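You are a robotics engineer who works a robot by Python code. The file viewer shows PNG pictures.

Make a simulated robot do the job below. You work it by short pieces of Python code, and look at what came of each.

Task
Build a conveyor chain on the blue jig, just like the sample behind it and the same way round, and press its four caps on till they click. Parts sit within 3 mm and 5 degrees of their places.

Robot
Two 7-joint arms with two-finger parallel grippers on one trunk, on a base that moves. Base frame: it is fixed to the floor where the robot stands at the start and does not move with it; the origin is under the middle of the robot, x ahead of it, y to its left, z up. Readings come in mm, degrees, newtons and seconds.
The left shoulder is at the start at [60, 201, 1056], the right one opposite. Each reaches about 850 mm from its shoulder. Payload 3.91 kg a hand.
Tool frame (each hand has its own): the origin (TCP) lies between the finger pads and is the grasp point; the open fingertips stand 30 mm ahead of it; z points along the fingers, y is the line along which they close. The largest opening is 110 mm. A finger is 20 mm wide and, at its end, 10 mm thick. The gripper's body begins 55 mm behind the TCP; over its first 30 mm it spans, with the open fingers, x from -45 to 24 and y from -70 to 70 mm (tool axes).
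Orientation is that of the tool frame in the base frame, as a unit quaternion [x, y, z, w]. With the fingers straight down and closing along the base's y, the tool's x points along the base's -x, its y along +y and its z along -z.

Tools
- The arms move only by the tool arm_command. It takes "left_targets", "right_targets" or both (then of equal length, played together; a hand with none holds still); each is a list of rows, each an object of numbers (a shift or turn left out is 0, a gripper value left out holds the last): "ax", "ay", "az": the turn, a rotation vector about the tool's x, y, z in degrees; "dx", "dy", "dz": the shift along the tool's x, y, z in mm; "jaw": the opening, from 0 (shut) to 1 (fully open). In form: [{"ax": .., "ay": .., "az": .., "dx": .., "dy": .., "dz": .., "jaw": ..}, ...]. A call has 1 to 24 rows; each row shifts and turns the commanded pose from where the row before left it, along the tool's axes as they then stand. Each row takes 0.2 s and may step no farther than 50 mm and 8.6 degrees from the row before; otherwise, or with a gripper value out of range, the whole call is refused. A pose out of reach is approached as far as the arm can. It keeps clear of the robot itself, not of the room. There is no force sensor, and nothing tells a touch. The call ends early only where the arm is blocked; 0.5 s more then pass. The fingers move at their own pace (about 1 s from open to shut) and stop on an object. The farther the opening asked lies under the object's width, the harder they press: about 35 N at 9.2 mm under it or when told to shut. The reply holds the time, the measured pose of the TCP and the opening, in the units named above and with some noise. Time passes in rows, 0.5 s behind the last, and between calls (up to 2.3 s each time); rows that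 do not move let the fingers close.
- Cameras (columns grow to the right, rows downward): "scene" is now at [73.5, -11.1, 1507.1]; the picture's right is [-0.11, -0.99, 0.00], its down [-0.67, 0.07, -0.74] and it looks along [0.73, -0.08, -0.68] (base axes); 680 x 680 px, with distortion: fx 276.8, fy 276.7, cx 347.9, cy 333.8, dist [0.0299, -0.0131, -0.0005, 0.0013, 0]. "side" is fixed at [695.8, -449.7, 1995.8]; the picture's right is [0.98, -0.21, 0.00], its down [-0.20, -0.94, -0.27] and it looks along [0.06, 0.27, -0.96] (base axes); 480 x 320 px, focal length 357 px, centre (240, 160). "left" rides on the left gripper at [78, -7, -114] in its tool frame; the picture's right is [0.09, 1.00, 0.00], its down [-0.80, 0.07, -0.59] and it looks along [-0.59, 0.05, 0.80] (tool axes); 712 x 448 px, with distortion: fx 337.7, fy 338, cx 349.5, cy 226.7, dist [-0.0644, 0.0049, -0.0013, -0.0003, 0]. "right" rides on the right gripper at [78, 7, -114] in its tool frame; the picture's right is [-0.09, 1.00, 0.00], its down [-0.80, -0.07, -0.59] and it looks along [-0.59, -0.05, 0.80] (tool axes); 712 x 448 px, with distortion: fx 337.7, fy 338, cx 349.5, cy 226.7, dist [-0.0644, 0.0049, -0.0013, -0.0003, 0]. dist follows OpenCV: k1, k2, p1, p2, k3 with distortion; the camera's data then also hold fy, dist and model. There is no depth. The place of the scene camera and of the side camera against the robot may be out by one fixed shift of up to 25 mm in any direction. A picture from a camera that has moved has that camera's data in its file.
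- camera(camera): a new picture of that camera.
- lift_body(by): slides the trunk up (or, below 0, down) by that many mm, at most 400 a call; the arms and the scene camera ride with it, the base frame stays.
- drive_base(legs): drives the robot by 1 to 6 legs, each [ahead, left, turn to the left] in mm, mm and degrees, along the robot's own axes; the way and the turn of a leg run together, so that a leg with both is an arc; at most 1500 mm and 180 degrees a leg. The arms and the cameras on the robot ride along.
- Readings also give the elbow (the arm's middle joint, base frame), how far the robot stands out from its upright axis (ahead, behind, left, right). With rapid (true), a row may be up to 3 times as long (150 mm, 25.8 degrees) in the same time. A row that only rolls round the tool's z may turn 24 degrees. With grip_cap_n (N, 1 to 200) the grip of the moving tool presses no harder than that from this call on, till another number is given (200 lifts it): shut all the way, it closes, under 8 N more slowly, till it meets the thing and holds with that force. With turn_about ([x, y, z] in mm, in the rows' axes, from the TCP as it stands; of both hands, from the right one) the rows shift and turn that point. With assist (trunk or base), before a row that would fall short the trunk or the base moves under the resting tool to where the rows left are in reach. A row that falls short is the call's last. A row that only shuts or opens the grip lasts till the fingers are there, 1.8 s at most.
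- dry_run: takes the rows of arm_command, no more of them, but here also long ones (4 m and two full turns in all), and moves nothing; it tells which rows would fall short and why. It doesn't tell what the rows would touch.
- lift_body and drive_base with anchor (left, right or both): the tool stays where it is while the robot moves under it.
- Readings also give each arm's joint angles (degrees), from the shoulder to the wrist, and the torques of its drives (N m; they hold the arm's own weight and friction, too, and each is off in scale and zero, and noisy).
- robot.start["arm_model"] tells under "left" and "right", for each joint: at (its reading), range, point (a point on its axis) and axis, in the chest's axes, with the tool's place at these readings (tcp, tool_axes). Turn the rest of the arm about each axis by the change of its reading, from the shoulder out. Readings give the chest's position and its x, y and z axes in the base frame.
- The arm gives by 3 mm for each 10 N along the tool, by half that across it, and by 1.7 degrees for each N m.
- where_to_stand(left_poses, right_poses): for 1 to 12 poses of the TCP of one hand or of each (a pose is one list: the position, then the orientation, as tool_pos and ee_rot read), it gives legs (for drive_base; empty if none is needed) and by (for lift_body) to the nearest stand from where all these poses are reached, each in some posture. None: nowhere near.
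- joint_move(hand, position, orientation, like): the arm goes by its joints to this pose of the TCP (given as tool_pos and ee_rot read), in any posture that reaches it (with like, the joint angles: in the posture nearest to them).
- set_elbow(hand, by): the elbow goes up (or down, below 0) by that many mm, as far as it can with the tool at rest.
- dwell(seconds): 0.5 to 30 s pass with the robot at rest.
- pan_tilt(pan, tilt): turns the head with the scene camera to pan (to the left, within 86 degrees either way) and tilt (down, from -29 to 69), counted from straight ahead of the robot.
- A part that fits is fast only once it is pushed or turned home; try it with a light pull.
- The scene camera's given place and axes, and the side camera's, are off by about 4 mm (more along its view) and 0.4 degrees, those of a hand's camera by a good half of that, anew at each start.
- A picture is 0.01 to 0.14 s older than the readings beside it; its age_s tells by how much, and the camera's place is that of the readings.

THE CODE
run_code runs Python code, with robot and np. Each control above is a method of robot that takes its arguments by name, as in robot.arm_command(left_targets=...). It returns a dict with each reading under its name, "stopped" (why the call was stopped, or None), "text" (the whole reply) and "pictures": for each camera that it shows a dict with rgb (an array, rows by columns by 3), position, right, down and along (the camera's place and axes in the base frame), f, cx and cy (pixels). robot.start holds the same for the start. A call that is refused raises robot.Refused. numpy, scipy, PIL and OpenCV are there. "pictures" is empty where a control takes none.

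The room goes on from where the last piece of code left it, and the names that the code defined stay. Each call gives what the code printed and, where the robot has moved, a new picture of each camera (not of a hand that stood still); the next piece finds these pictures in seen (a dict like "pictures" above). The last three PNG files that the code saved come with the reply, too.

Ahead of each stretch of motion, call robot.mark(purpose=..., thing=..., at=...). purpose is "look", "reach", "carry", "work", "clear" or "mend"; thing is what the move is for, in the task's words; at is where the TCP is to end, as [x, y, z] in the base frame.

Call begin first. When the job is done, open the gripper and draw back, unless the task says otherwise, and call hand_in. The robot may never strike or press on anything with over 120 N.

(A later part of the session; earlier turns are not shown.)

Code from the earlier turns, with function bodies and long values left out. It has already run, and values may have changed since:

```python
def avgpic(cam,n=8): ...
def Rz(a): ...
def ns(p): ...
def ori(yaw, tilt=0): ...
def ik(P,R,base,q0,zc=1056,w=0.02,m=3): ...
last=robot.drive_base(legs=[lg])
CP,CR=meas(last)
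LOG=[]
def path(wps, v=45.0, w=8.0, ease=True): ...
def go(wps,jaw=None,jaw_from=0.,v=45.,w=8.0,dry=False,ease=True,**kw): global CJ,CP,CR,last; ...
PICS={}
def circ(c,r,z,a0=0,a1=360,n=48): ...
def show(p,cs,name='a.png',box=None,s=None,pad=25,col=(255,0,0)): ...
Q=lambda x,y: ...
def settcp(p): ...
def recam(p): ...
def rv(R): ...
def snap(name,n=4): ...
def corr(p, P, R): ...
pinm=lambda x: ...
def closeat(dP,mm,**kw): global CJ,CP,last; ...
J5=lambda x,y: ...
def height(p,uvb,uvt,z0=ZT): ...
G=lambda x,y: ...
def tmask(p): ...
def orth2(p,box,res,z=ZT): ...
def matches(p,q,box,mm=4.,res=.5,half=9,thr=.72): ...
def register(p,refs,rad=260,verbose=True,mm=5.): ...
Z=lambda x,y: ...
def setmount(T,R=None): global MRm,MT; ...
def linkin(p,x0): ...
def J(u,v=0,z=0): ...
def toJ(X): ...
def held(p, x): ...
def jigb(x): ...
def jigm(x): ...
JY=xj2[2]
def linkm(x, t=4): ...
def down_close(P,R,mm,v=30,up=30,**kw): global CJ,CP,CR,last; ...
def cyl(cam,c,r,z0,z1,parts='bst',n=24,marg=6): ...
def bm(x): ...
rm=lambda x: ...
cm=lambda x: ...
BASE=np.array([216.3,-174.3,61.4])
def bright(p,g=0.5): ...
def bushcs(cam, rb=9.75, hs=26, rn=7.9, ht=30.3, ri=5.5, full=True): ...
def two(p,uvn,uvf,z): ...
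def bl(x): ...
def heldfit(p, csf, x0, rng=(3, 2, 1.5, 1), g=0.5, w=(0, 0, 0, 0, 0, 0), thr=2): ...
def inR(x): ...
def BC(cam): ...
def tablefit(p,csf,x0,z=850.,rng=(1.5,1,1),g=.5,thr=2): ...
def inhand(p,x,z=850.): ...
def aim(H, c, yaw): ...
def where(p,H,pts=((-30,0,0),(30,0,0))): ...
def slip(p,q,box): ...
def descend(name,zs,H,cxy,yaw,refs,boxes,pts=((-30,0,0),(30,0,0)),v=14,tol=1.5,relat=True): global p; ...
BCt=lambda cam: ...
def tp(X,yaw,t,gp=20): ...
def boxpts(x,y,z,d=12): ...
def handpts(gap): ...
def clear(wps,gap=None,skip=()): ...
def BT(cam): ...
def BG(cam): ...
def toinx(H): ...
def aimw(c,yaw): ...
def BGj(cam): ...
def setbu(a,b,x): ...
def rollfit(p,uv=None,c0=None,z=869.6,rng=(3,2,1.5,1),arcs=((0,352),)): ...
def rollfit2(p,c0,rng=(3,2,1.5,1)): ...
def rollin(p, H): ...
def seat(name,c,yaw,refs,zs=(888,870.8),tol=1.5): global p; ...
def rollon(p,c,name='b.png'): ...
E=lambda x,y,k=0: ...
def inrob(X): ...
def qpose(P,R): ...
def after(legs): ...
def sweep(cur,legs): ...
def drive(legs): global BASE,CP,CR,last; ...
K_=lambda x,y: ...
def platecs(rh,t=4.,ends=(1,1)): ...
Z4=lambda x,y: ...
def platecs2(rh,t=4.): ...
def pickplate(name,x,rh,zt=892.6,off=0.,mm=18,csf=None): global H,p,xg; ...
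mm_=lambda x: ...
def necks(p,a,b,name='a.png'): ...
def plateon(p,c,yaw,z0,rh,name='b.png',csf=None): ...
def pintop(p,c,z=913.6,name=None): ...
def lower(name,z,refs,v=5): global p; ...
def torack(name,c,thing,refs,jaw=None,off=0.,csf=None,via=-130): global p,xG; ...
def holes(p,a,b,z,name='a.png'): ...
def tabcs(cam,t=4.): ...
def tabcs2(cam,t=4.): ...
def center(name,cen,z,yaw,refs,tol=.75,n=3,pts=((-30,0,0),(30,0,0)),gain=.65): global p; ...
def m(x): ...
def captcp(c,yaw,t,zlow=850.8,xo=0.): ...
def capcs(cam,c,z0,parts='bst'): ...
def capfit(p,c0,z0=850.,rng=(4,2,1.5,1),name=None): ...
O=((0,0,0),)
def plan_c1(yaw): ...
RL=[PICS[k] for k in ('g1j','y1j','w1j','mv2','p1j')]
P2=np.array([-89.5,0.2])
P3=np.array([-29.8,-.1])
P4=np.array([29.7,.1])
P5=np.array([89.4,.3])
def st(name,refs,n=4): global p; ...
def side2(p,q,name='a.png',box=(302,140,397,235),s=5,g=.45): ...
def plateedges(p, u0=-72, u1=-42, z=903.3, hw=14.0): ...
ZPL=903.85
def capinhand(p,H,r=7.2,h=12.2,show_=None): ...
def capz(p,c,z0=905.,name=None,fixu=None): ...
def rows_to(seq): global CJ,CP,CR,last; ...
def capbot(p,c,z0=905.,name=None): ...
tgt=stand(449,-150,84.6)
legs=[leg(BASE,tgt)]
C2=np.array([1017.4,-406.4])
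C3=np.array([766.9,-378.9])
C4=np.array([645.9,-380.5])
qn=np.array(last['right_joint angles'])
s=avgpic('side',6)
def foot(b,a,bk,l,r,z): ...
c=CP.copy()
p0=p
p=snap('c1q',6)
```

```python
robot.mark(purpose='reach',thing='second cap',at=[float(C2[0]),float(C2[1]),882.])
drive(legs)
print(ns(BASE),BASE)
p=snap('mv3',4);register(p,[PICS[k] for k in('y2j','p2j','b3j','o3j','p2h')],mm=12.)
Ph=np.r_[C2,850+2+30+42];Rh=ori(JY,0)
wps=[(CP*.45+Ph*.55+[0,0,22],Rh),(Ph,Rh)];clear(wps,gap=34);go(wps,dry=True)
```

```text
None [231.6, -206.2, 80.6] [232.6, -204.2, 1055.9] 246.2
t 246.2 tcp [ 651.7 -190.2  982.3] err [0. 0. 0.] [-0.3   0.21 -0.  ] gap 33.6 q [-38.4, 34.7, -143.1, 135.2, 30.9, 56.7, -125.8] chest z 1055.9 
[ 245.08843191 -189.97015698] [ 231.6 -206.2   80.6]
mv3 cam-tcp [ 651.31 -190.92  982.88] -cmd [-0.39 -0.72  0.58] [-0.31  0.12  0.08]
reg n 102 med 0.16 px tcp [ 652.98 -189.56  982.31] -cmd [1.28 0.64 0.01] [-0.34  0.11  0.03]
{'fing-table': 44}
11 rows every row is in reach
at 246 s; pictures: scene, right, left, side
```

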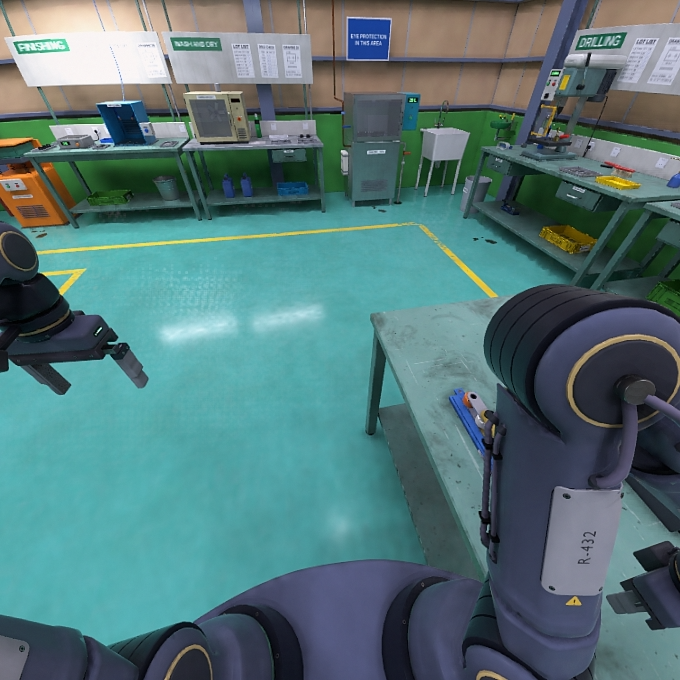

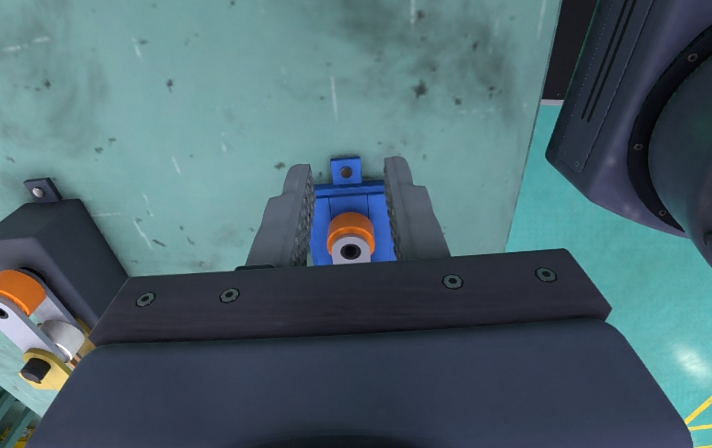

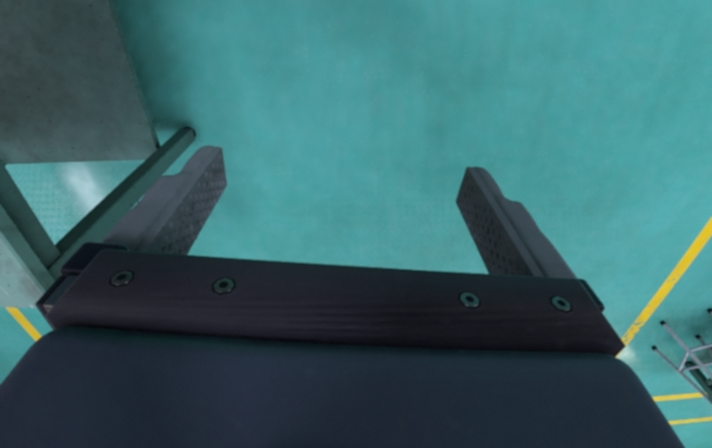

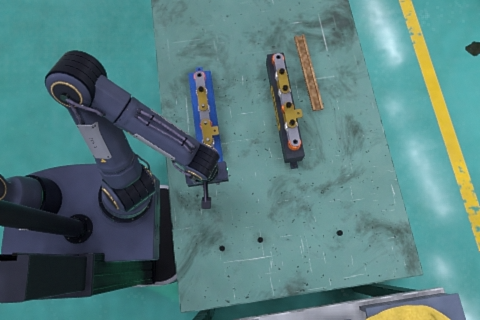

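```python
go(wps)
p=snap('c2h',5);register(p,[PICS[k] for k in('b2h','b3h','p2h')],mm=10.)
x=capfit(p,C2,name='a.png');print(x)
```

```text
t 249.4 tcp [1017.4 -406.5  925.2] err [ 0.  -0.1  1.2] [-0.16  0.17  0.31] gap 33.6 q [-62.2, -53.8, -125.7, 32.1, -42.2, 84.6, -97.3] chest z 1056.8 
c2h cam-tcp [1017.34 -408.02  926.75] -cmd [-0.06 -1.62  2.75] [-0.15  0.21  0.27]
reg n 97 med 0.18 px tcp [1018.09 -405.85  926.23] -cmd [0.69 0.55 2.23] [-0.16  0.3   0.26]
fit [1015.83 -409.  ] n 72/72 med|e| 0.08 px
[1015.82829204 -408.99960918]
at 249 s; pictures: scene, right, side, a.png
```

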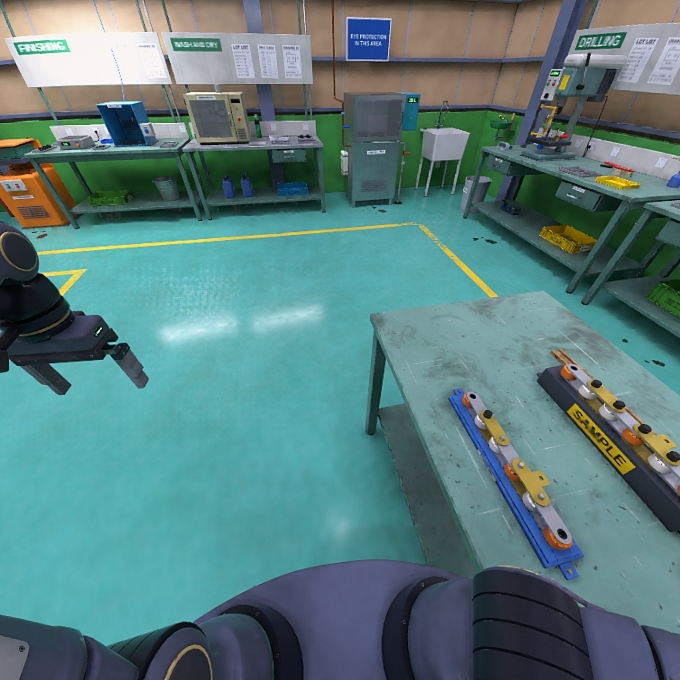

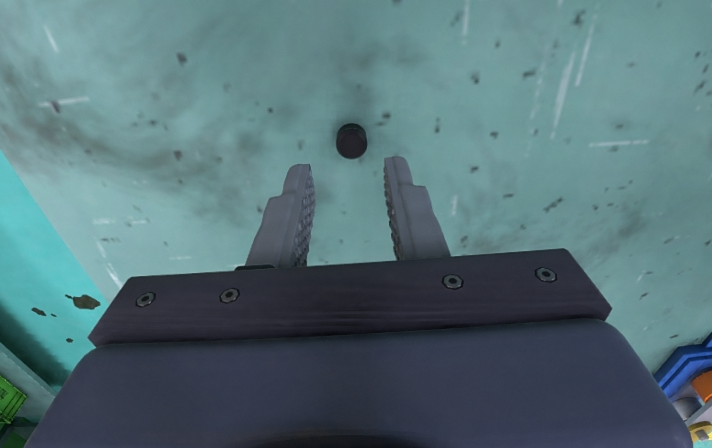

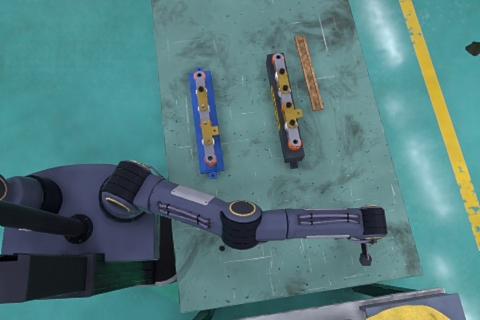

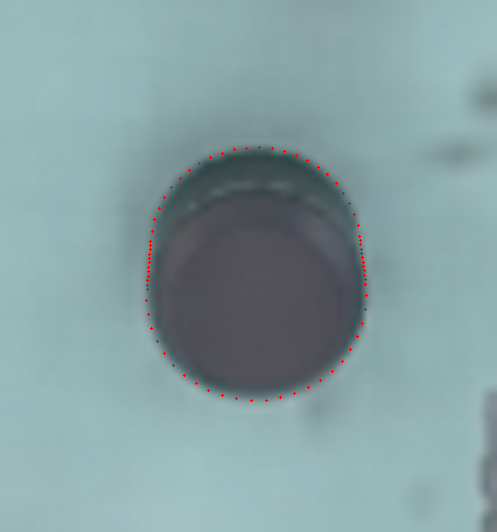

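```python
P,R=corr(p,np.r_[x,850+3+30],ori(JY,0))
down_close(P,R,6,up=20)
p=snap('c2g',5);register(p,[PICS['c2h']])
x1=capfit(p,x,name='a.png');print(x1,last['right_finger_gap'])
H=inhand(p,[x1[0],x1[1],JY]);print(H[0])
def plan_cap(c,pin,pre,z=921):
    Pt,Rt=aim(H,J(*pin,z),JY);Pt=Pt-pre
    a=toJ(np.r_[c,0])[:2];b=np.array(pin)
    return a,b,Pt,Rt
a,b,Pt,Rt=plan_cap(x1,P3,np.array([1.3,.6,0.5]))
wps=[(CP+[0,0,40],CR),aim(H,J(300,190,950),JY),aim(H,J(110,50,955),JY),aim(H,J(P3[0]+8,2,942),JY),(Pt,Rt)]
clear(wps,gap=17);go(wps,dry=True);print([toJ(P+R@H[0]).round().tolist() for P,R in path(wps)[0]])
```

```text
t 251.0 tcp [1014.9 -409.5  882.3] err [-0.2  0.   1.5] [-0.32  0.3   0.  ] gap 17.0 q [-61.1, -56.6, -125.8, 35.9, -43.5, 79.0, -95.5] chest z 1056.8 
c2g cam-tcp [1014.69 -410.56  882.48] -cmd [-0.45 -1.01  1.72] [-0.33  0.27 -0.06]
reg n 62 med 0.10 px tcp [1015.34 -408.44  882.17] -cmd [0.2  1.11 1.4 ] [-0.4   0.34 -0.03]
fit [1015.43 -408.88] n 57/72 med|e| 0.25 px
[1015.43177912 -408.88448683] 17.0
[ 0.30670397 -0.14088269 32.17301122]
{'fing-chain': 25, 'fing-pin-30': 8, 'fing-pin30': 37, 'fing-pin90': 43, 'fing-table': 7}
17 rows every row is in reach
[[438.0, 369.0, 872.0], [429.0, 355.0, 909.0], [406.0, 323.0, 925.0], [382.0, 289.0, 935.0], [356.0, 255.0, 942.0], [329.0, 222.0, 947.0], [300.0, 190.0, 950.0], [269.0, 161.0, 952.0], [236.0, 133.0, 953.0], [202.0, 106.0, 954.0], [167.0, 82.0, 955.0], [130.0, 60.0, 955.0], [91.0, 42.0, 955.0], [51.0, 27.0, 953.0], [10.0, 13.0, 949.0], [-26.0, 0.0, 935.0], [-29.0, -1.0, 921.0]]
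at 251 s; pictures: scene, right, side, a.png
```

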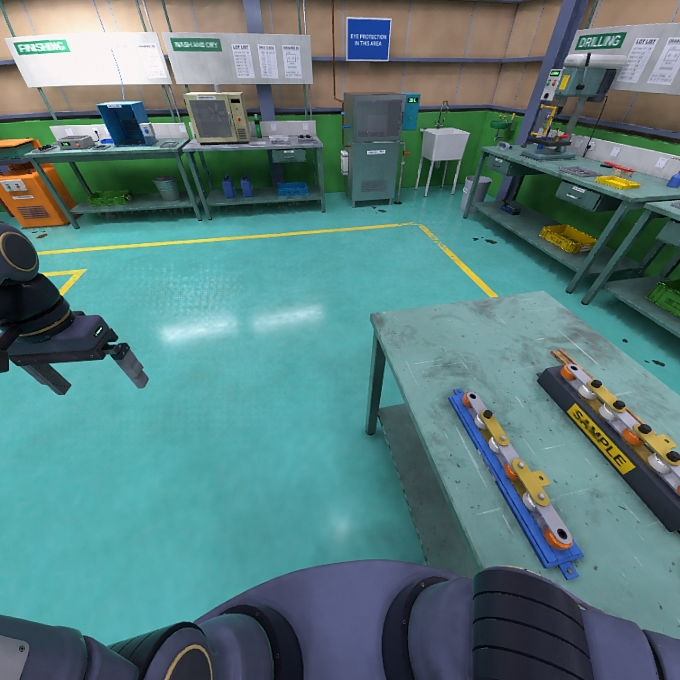

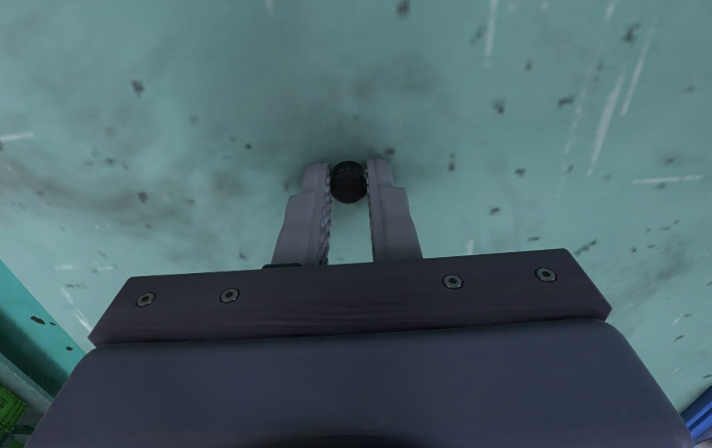

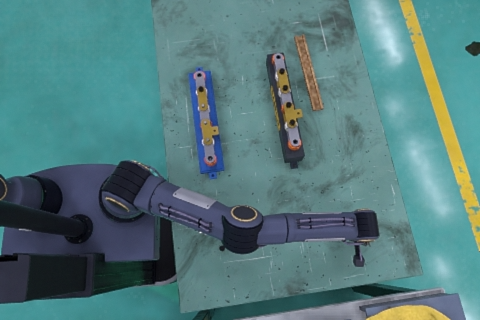

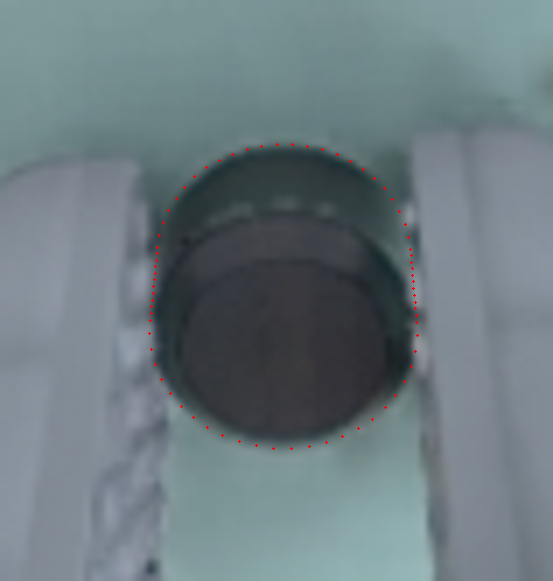

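```python
robot.mark(purpose='carry',thing='second cap onto its pin',at=[float(a) for a in aim(H,J(*P3,906),JY)[0]])
go(wps)
RM=[PICS[k] for k in ('g2j','w3j','b2j','o2j','y1j')]
p=snap('c2j',5);register(p,RM);print(where(p,H,O),P3,last['right_finger_gap'],last['right_joint torques'])
Xc=p['TP']+p['TR']@H[0]
show(bright(p,.7),[circ(J(*P4,0)[:2],3.4,914,0,352,36),circ(J(*P3,0)[:2],4.95,ZPL,0,352,36)]+capcs(p['position'],Xc,Xc[2],'bt'),'a.png',pad=20,s=4)
```

```text
t 255.5 tcp [673.   79.9 953.3] err [-1.4  0.8  0.6] [-0.33  0.06  0.12] gap 16.9 q [-1.8, 12.2, -31.8, 112.6, -15.1, 48.5, -25.0] chest z 1055.8 
c2j cam-tcp [673.68  77.86 953.05] -cmd [-0.73 -1.23  0.38] [-0.23  0.07  0.07]
reg n 257 med 0.11 px tcp [674.74  78.3  952.87] -cmd [ 0.33 -0.8   0.2 ] [-0.27  0.19  0.08]
[[-28.19  -1.08 920.7 ]] [-29.8  -0.1] 16.9 [-1.82, -10.38, 1.01, -4.8, -0.03, 0.03, -0.02]
at 256 s; pictures: scene, right, side, a.png
```

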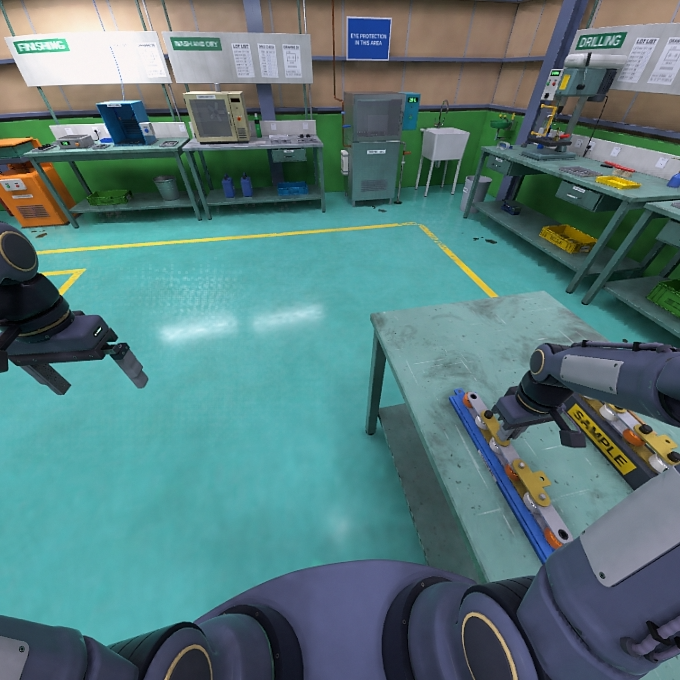

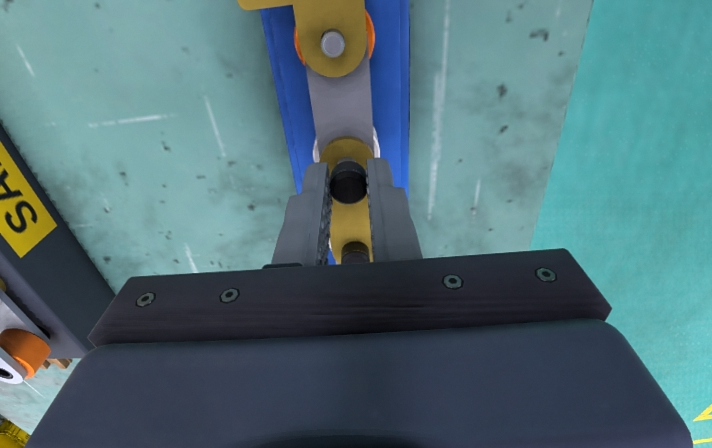

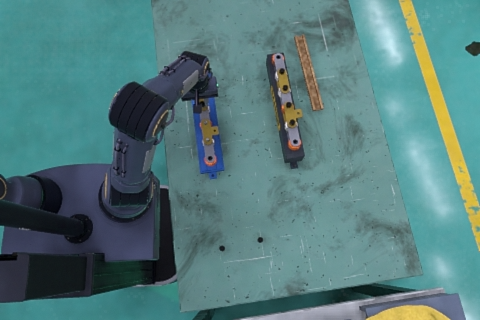

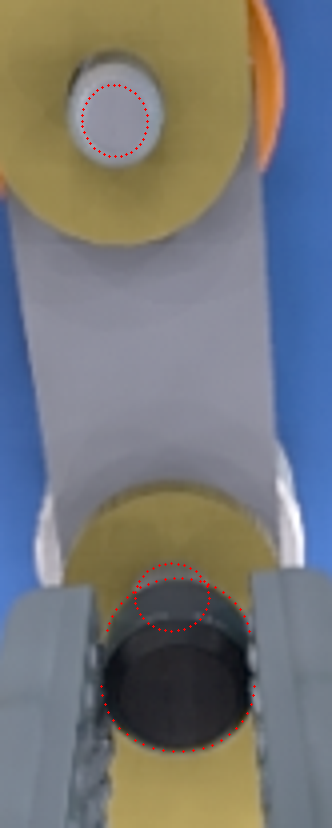

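```python
P,R=corr(p,*aim(H,J(*P3,916.5),JY));P[:2]=CP[:2]+.9*(P[:2]-CP[:2])
go([(P,CR)],v=6);st('c2k',RM)
show(bright(PICS['c1q'],.8),[circ(J(*P3,0)[:2],3.4,914,0,352,36),circ(J(*P3,0)[:2],4.95,912.5,0,352,36)],'a.png',pad=8,s=10)
```

```text
t 256.1 tcp [673.7  81.3 948.7] err [-1.6  0.9  0.2] [-0.33  0.06  0.12] gap 16.9 q [-1.4, 13.2, -31.6, 112.4, -14.6, 47.8, -25.3] chest z 1055.8 
c2k cam-tcp [674.89  80.82 948.59] -cmd [-0.4   0.47  0.12] [-0.35  0.1   0.1 ]
held [[-30.38, -0.51, 916.66]] cmd [-30.43  -0.56 916.3 ] tcp-cmd [0.15 0.14 0.36] tq [-1.66, -9.73, 1.12, -5.31, 0.03, -0.09, -0.03] gap 16.9
at 256 s; pictures: scene, right, side, a.png
```

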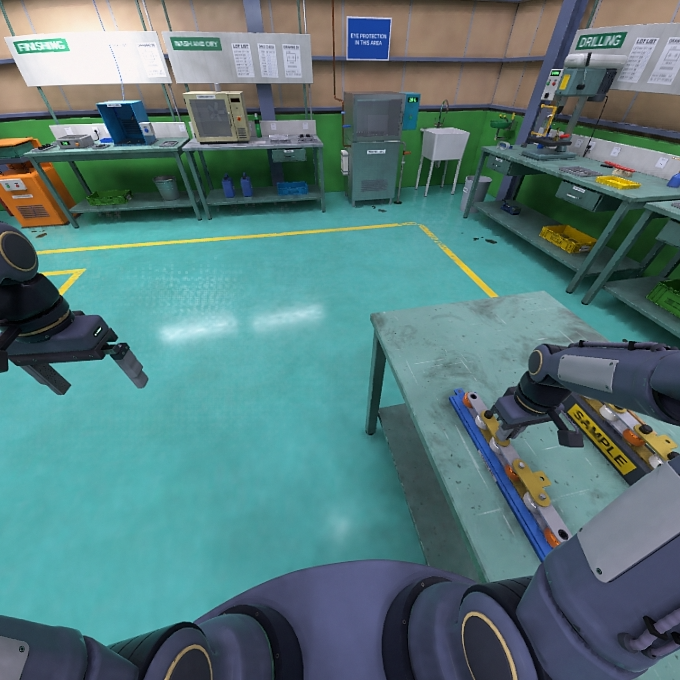

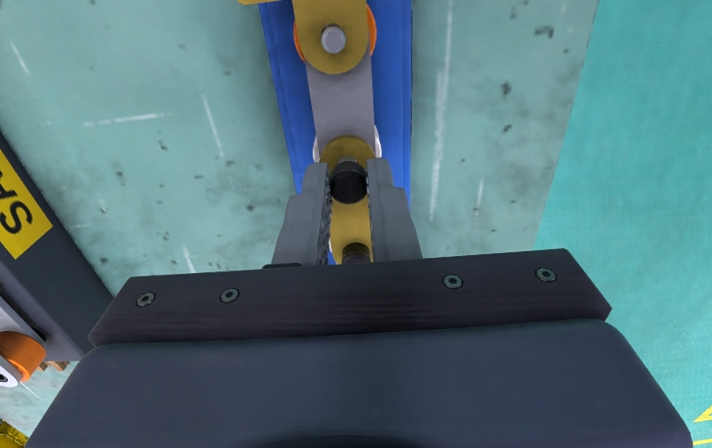

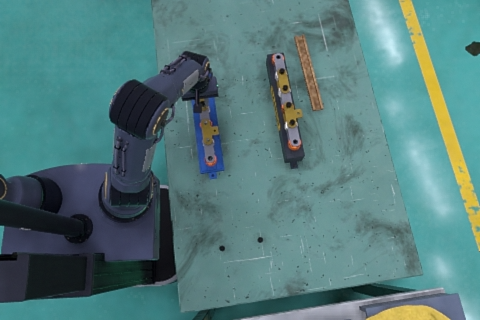

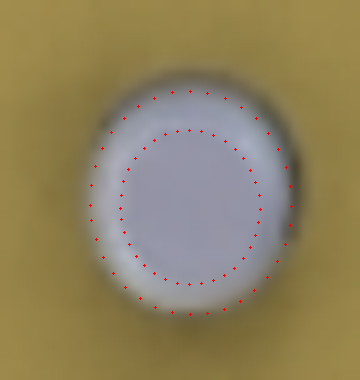

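```python
d=Rz(JY)@[.35,.35,0]
go([(CP+d+[0,0,-2.5],CR),(CP+d+[0,0,905.9-916.66],CR)],v=5);st('c2l',RM)
def cb(p,pin): return capbot(p,pin)
print(cb(p,P3))
```

```text
t 257.1 tcp [674.7  80.5 938.5] err [-0.9  0.5  0.8] [-0.33  0.06  0.12] gap 16.9 q [-0.4, 14.5, -31.6, 113.0, -14.0, 45.7, -26.0] chest z 1055.8 
c2l cam-tcp [674.71  79.3  937.88] -cmd [-0.91 -0.68  0.17] [-0.2   0.1   0.01]
held [[-29.81, -0.18, 906.07]] cmd [-30.08  -0.21 905.54] tcp-cmd [ 0.1  -0.12  0.53] tq [-1.85, -9.63, 0.99, -4.47, -0.04, 0.07, 0.01] gap 16.9
[ -0.22 906.67]
at 257 s; pictures: scene, right, side
```

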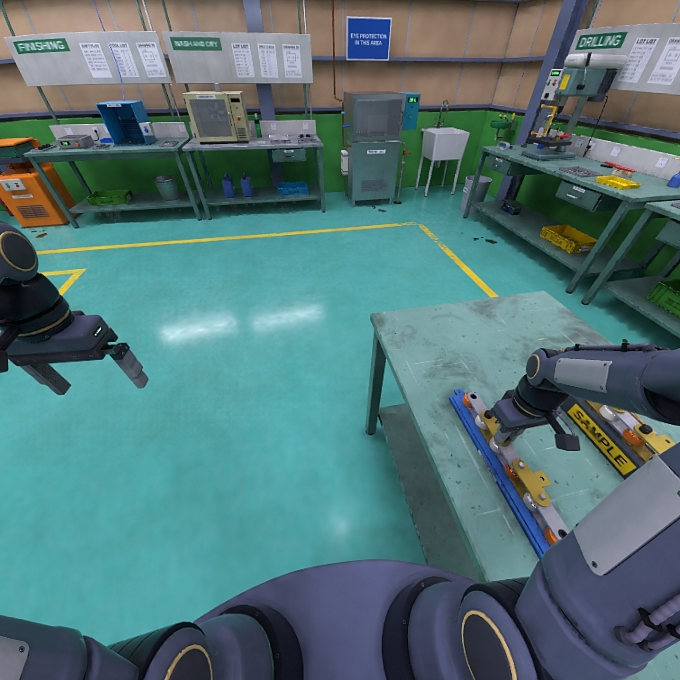

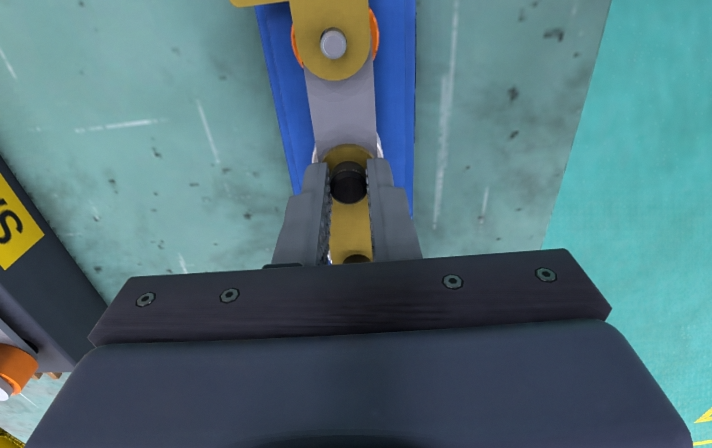

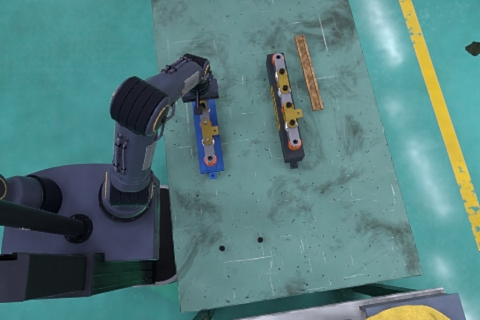

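```python
def tips(p): return toJ(p['TP']+p['TR']@[0,0,30])
def press(tag,pin,refs,what):
    global p
    t=tips(p);c=CP.copy();d=Rz(JY)@np.r_[np.clip(np.array(pin)-t[:2],-.5,.5),0];up=c+d+[0,0,921.5-t[2]]
    robot.mark(purpose='reach',thing='top of the %s, with shut fingers'%what,at=[float(a) for a in J(*pin,951.5)])
    rows_to([(c,CR,24),(c*.4+up*.6,CR,None),(up,CR,None),(up,CR,None),(up,CR,0)])
    p0=p;p=snap(tag+'y',5);register(p,[p0]+refs,verbose=False);t=tips(p);print('tips',t.round(2),'cap',cb(p,pin),last['right_joint torques'])
    robot.mark(purpose='work',thing='press the %s till it clicks'%what,at=[float(a) for a in J(*pin,947)])
    go([(CP+[0,0,917.05-15.3-t[2]],CR)],v=4)
    p0=p;p=snap(tag+'z',5);register(p,[p0]+refs,verbose=False);print('tips',tips(p).round(2),'cap',cb(p,pin),last['right_joint torques'])
    side2(p,p0,box=(305,125,392,195),s=5)
press('c2',P3,RM,'second cap')
```

```text
t 259.4 tcp [673.8  80.  951.7] err [-2.   0.4  0.7] [-0.41  0.14  0.12] gap 0.0 q [-1.4, 12.7, -31.6, 112.3, -14.8, 48.4, -25.3] chest z 1055.8 
c2y cam-tcp [674.14  78.3  952.61] -cmd [-1.67 -1.33  1.64] [-0.4   0.13  0.01]
tips [-29.63   0.29 921.32] cap [ -0.19 905.93] [-1.87, -9.67, 1.12, -5.06, -0.05, 0.04, -0.01]
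t 260.8 tcp [675.4  79.8 947.1] err [-0.4  0.2 15.7] [-0.01 -0.28  0.04] gap 0.0 q [-0.8, 13.7, -31.5, 112.4, -14.4, 46.9, -25.8] chest z 1055.7 
c2z cam-tcp [676.03  78.45 948.64] -cmd [ 0.22 -1.18 17.23] [ 0.03 -0.11 -0.07]
tips [-29.73   0.24 917.07] cap [ -0.07 905.19] [0.13, 5.93, 0.26, 3.2, 0.37, -1.57, -0.02]
at 261 s; pictures: scene, right, side, a.png
```

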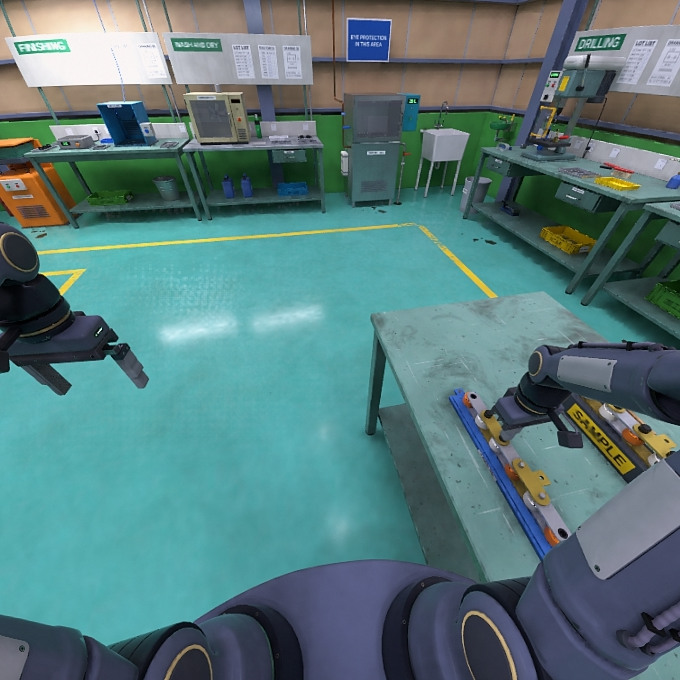

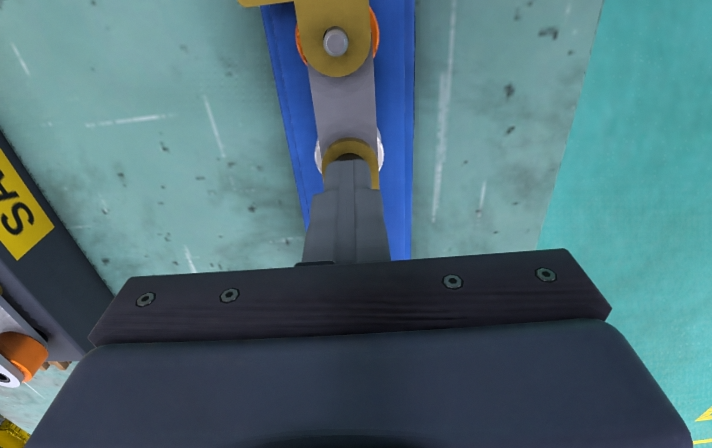

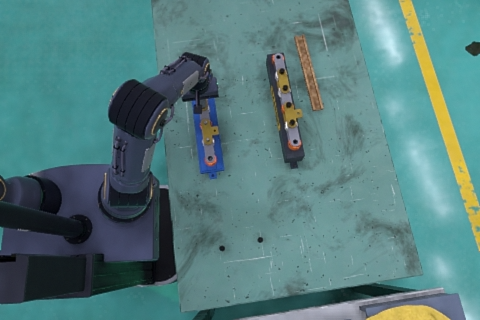

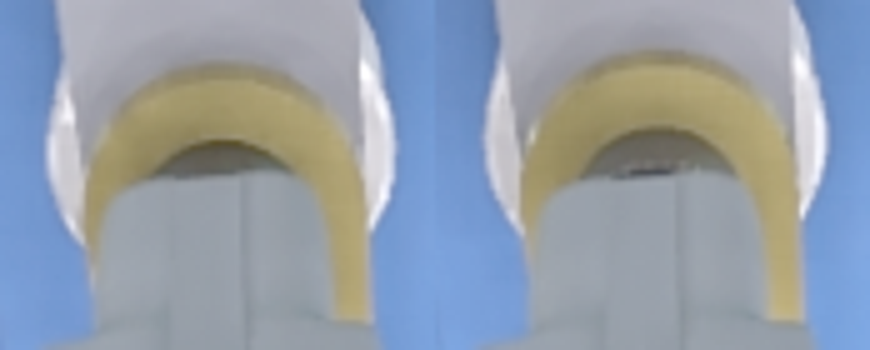

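```python
def rim(p,pin,name=None):
    # pixel row of the near end of the yellow plate / grey plate half width, to see whether the chain follows the hand
    us=np.linspace(pin[0]+20,pin[0]+40,24)
    return plateedges(p,pin[0]+19,pin[0]+41,z=901.,hw=14.5).round(3)
def pull(tag,pin,refs,what):
    global p
    robot.mark(purpose='reach',thing='%s, for a light pull'%what,at=[float(a) for a in J(*pin,937)])
    c=CP.copy();up=c+[0,0,17.8];dn=c+[0,0,15.3-10.3]
    rows_to([(c+[0,0,10],CR,None),(up,CR,None),(up,CR,26),(up*.45+dn*.55,CR,None),(dn,CR,None),(dn,CR,None),(dn,CR,6)])
    p0=p;p=snap(tag+'p0',6);register(p,[p0]+refs,verbose=False);t0=tips(p);print('tips',t0.round(2),last['right_finger_gap'],last['right_joint torques'])
    robot.mark(purpose='work',thing='light pull on the %s'%what,at=[float(a) for a in p['TP']+[0,0,3]])
    go([(CP+[0,0,3.2],CR)],v=3.5)
    p0=p;p=snap(tag+'p1',6);register(p,[p0]+refs,verbose=False);print('tips',tips(p).round(2),'rise',(tips(p)-t0).round(2),last['right_joint torques'])
    print('plate',rim(p0,pin),rim(p,pin))
    side2(p,p0,box=(295,100,405,225),s=4)
pull('c2',P3,RM,'second cap')
```

```text
t 263.1 tcp [674.7  80.1 937. ] err [-1.1  0.5  0.6] [-0.33  0.06 -0.05] gap 17.1 q [-0.1, 14.7, -31.4, 113.2, -14.2, 45.4, -25.9] chest z 1056.3 
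c2p0 cam-tcp [673.48  78.77 936.46] -cmd [-2.33 -0.86  0.05] [-0.31 -0.02 -0.02]
tips [-29.3   -0.06 906.43] 17.1 [-2.18, -10.15, 0.76, -5.2, -0.03, -0.06, 0.01]
t 263.5 tcp [674.7  80.2 937.2] err [-1.1  0.6 -2.4] [-0.33  0.06 -0.05] gap 17.1 q [-0.2, 14.6, -31.4, 113.2, -14.3, 45.5, -25.8] chest z 1056.2 
c2p1 cam-tcp [673.53  78.81 936.61] -cmd [-2.28 -0.81 -2.99] [-0.34  0.01 -0.02]
tips [-29.39  -0.05 906.6 ] rise [-0.09  0.01  0.17] [-2.79, -13.35, 1.04, -5.98, -0.18, 0.42, 0.02]
plate [-0.459  0.091 14.798  0.021] [-0.443  0.089 14.811  0.024]
at 264 s; pictures: scene, right, side, a.png
```

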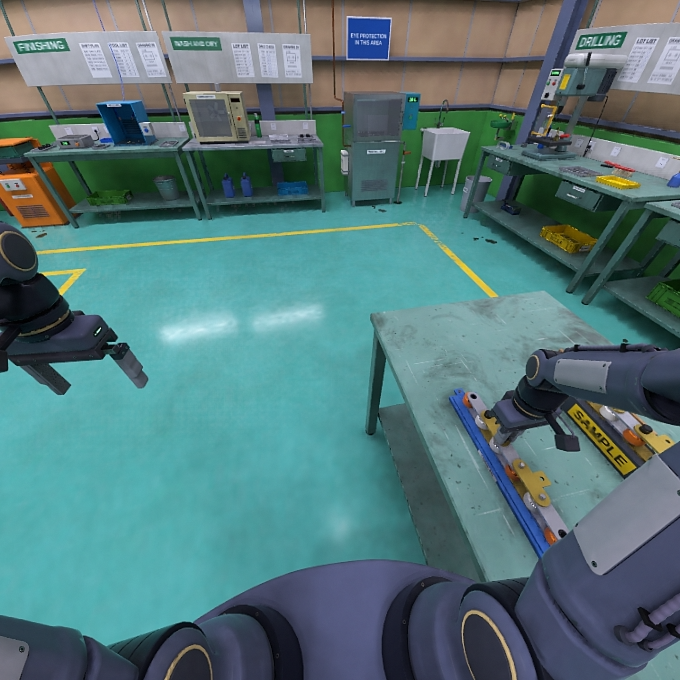

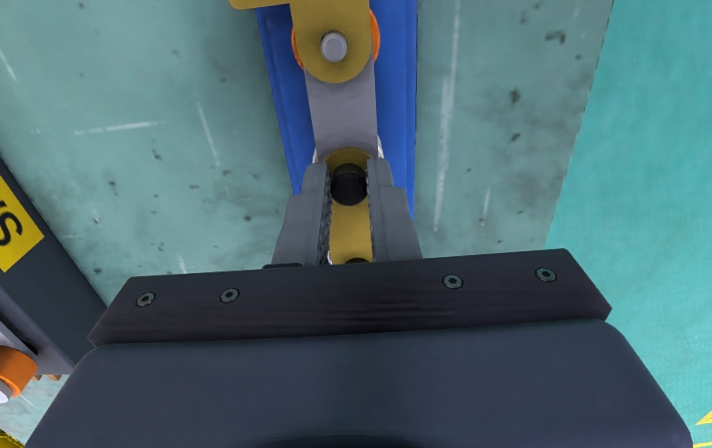

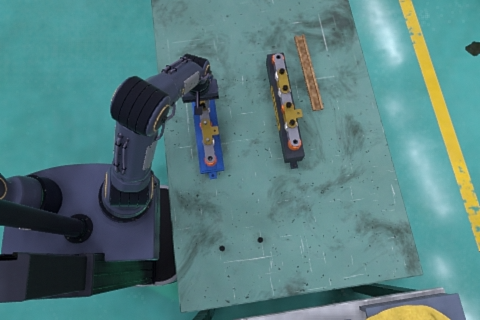

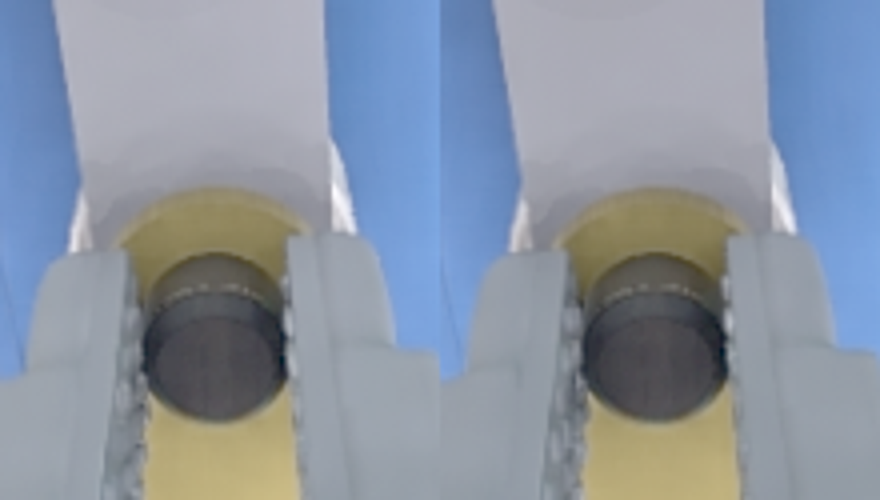

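```python
p0=p;p=snap('c2p2',6);register(p,[p0]+RM,verbose=False);print(tips(p).round(2),rim(p,P3))
r=robot.camera(camera='side');print({k:r[k] for k in r if k in('time','right_joint torques','right_tool_pos')})
show(bright(p,.8),[circ(J(*P4,0)[:2],3.4,914,0,352,36),circ(J(*P4,0)[:2],4.95,912.5,0,352,36)],'a.png',pad=8,s=10)
```

```text
c2p2 cam-tcp [673.53  78.81 936.61] -cmd [-2.28 -0.81 -2.99] [-0.34  0.01 -0.02]
[-29.39  -0.05 906.6 ] [-0.446  0.083 14.811  0.018]
{}
at 264 s; pictures: a.png
```

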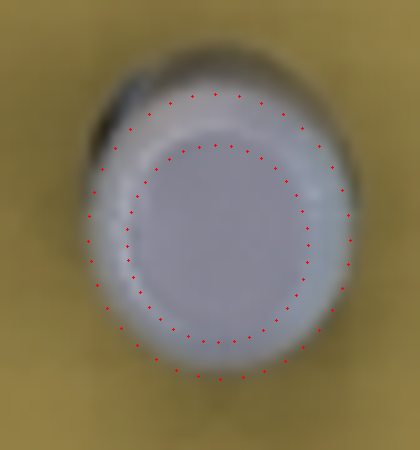

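```python
P4=np.array([29.95,.05])
def leave(what,pin,jaw=34):
    robot.mark(purpose='clear',thing=what,at=[float(a) for a in J(*pin,965)])
    c=CP+[0,0,-3.2];rows_to([(c,CR,None),(c,CR,jaw)])
leave('second cap',P3)
robot.mark(purpose='reach',thing='third cap',at=[float(C3[0]),float(C3[1]),882.])
Rh=ori(JY,0);Ph=np.r_[C3+[-1.5,-1.5],924]
wps=[(CP+[0,0,32],Rh),(J(90,14,987),Rh),(J(300,50,975),Rh),(Ph,Rh)]
clear(wps,gap=34);go(wps)
p=snap('c3h',5);register(p,[PICS[k] for k in('p2h','p2g','b1h','mv3')],mm=10.)
x=capfit(p,C3,name='a.png');print(x)
```

```text
t 264.4 tcp [674.7  80.1 936.7] err [-1.1  0.5  0.3] [-0.49  0.06 -0.05] gap 33.9 q [-0.1, 14.8, -31.3, 113.1, -14.2, 45.4, -25.9] chest z 1056.3 
{'fing-chain': 15, 'fing-pin-30': 11, 'fing-pin30': 38, 'fing-pin90': 42, 'fing-table': 44}
t 268.2 tcp [ 764.1 -380.8  925.2] err [-1.3 -0.4  1.2] [-0.25 -0.07 -0.25] gap 33.9 q [-2.6, -46.7, -84.6, 106.7, -54.2, 63.5, -74.8] chest z 1056.9 
c3h cam-tcp [ 764.82 -380.86  925.36] -cmd [-0.58 -0.46  1.36] [-0.27 -0.15 -0.22]
reg n 161 med 0.18 px tcp [ 764.59 -379.63  927.25] -cmd [-0.81  0.77  3.25] [-0.48 -0.05 -0.23]
fit [ 767.26 -378.84] n 72/72 med|e| 0.09 px
[ 767.25743645 -378.84107011]
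at 268 s; pictures: scene, right, side, a.png
```

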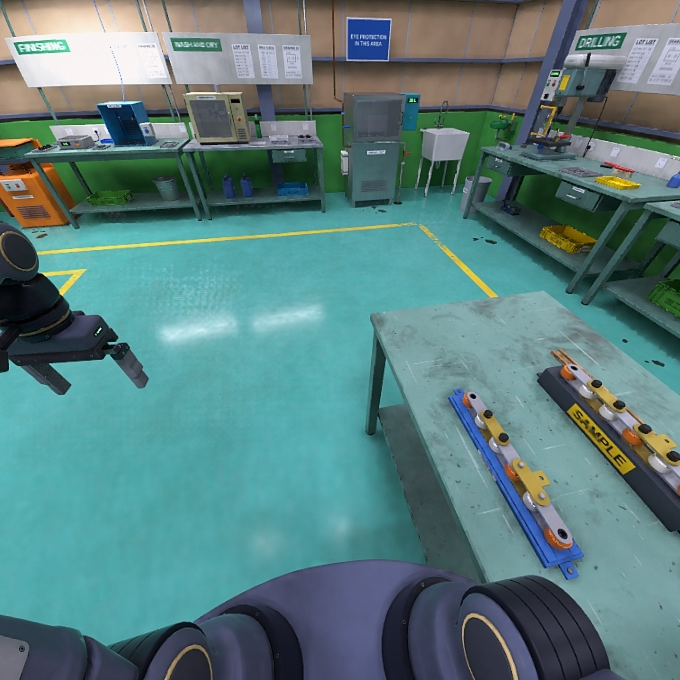

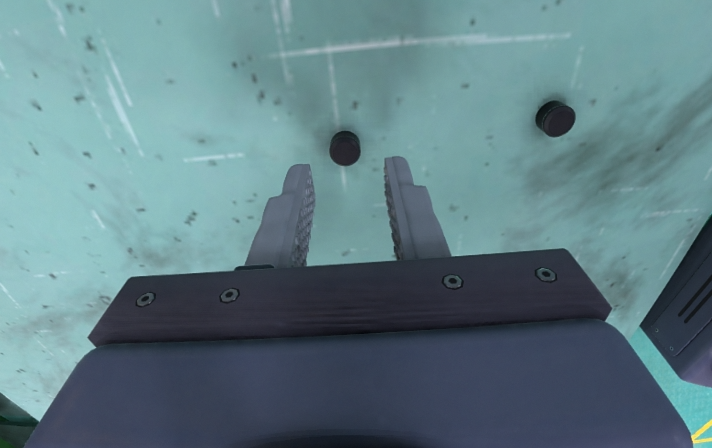

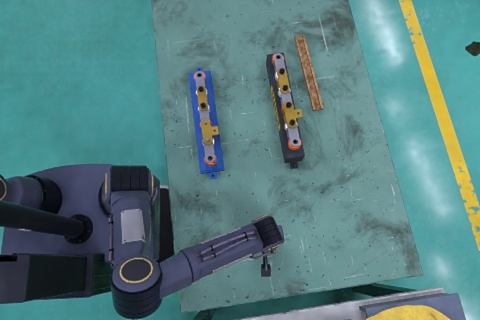

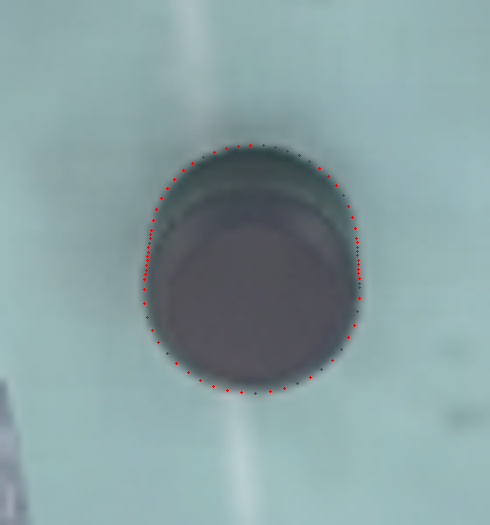

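```python
x4=capfit(p,C4);print(x4)
P,R=corr(p,np.r_[x,850+3.5+30],ori(JY,0))
down_close(P,R,6,up=20)
p=snap('c3g',5);register(p,[PICS['c3h']])
x1=capfit(p,x,name='a.png');print(x1,last['right_finger_gap'])
H=inhand(p,[x1[0],x1[1],JY]);print(H[0])
a,b,Pt,Rt=plan_cap(x1,P4,np.array([.2,-.7,0.3]),z=919.5)
wps=[(CP+[0,0,40],CR),aim(H,J(290,45,948),JY),aim(H,J(140,15,953),JY),aim(H,J(P4[0]+8,1,941),JY),(Pt,Rt)]
clear(wps,gap=17);go(wps,dry=True);print([toJ(P+R@H[0]).round().tolist() for P,R in path(wps)[0]])
```

```text
fit [ 645.04 -379.6 ] n 72/72 med|e| 0.08 px
[ 645.04237028 -379.60215732]
t 269.8 tcp [ 768.7 -379.3  881.7] err [0.6 0.3 1.4] [-0.07  0.18  0.  ] gap 17.0 q [-8.8, -49.7, -92.3, 106.9, -58.8, 59.0, -72.7] chest z 1056.9 
c3g cam-tcp [ 768.25 -380.44  881.7 ] -cmd [ 0.18 -0.82  1.45] [-0.13  0.31 -0.05]
reg n 83 med 0.11 px tcp [ 768.78 -378.72  882.73] -cmd [0.72 0.89 2.47] [-0.23  0.28  0.02]
fit [ 768.84 -378.92] n 66/72 med|e| 0.20 px
[ 768.83858432 -378.91769552] 17.0
[ 0.32560338 -0.26507388 32.7255846 ]
{'fing-chain': 24, 'fing-pin-30': 44, 'fing-pin30': 7, 'fing-pin90': 37, 'fing-table': 7}
13 rows every row is in reach
[[423.0, 120.0, 870.0], [412.0, 113.0, 907.0], [382.0, 92.0, 926.0], [348.0, 72.0, 938.0], [312.0, 53.0, 946.0], [272.0, 40.0, 949.0], [232.0, 31.0, 951.0], [191.0, 23.0, 952.0], [151.0, 17.0, 953.0], [110.0, 11.0, 952.0], [69.0, 5.0, 949.0], [33.0, 0.0, 933.0], [29.0, -0.0, 919.0]]
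at 270 s; pictures: scene, right, side, a.png
```

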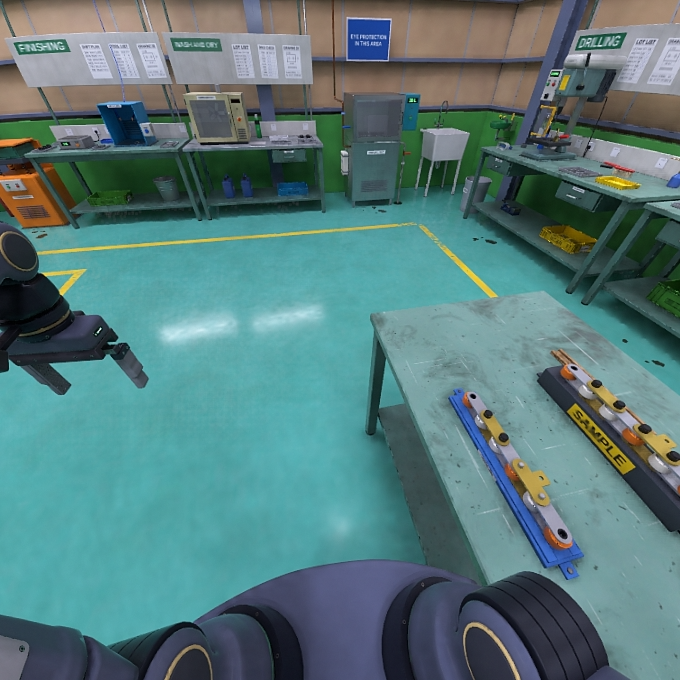

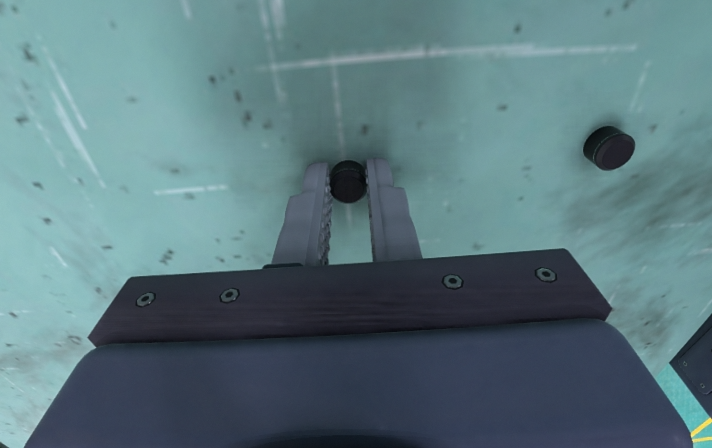

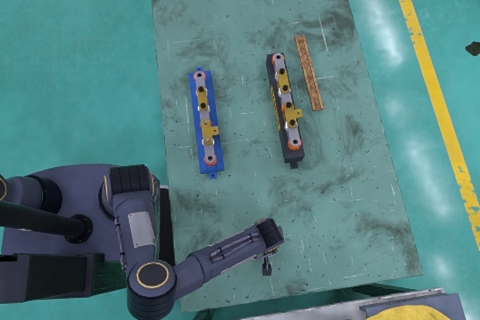

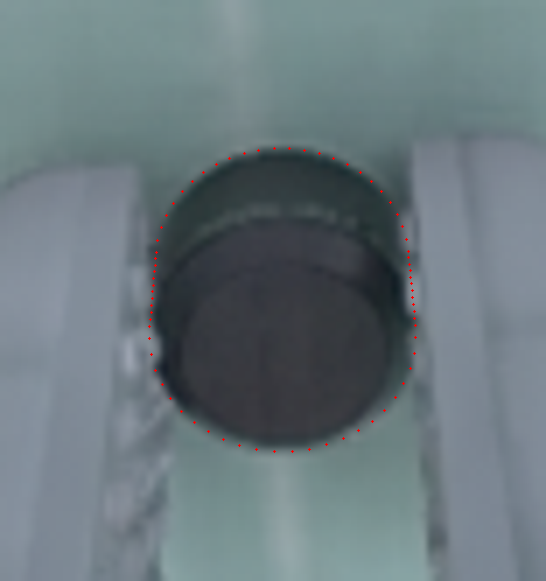

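```python
robot.mark(purpose='carry',thing='third cap onto its pin',at=[float(a) for a in aim(H,J(*P4,906),JY)[0]])
go(wps)
RR=[PICS[k] for k in ('y2j','p2j','o3j','g2j','b3j')]
p=snap('c3j',5);register(p,RR);print(where(p,H,O),P4,last['right_finger_gap'],last['right_joint torques'])
Xc=p['TP']+p['TR']@H[0]
show(bright(p,.7),[circ(J(*P5,0)[:2],3.4,914,0,352,36),circ(J(*P4,0)[:2],4.95,ZPL,0,352,36)]+capcs(p['position'],Xc,Xc[2],'bt'),'a.png',pad=20,s=4)
```

```text
t 273.6 tcp [672.2  22.  953.1] err [0.1 1.5 1.2] [-0.07  0.31  0.06] gap 16.6 q [-0.7, 3.6, -35.2, 120.9, -19.3, 46.5, -28.1] chest z 1055.7 
c3j cam-tcp [671.81  19.72 952.56] -cmd [-0.27 -0.78  0.63] [-0.28  0.18 -0.03]
reg n 194 med 0.09 px tcp [673.05  20.73 952.08] -cmd [0.97 0.24 0.15] [-0.2   0.28  0.07]
[[ 29.09   0.61 919.35]] [29.95  0.05] 16.6 [-1.49, -7.09, 1.12, -4.53, -0.1, 0.13, 0.01]
at 274 s; pictures: scene, right, side, a.png
```

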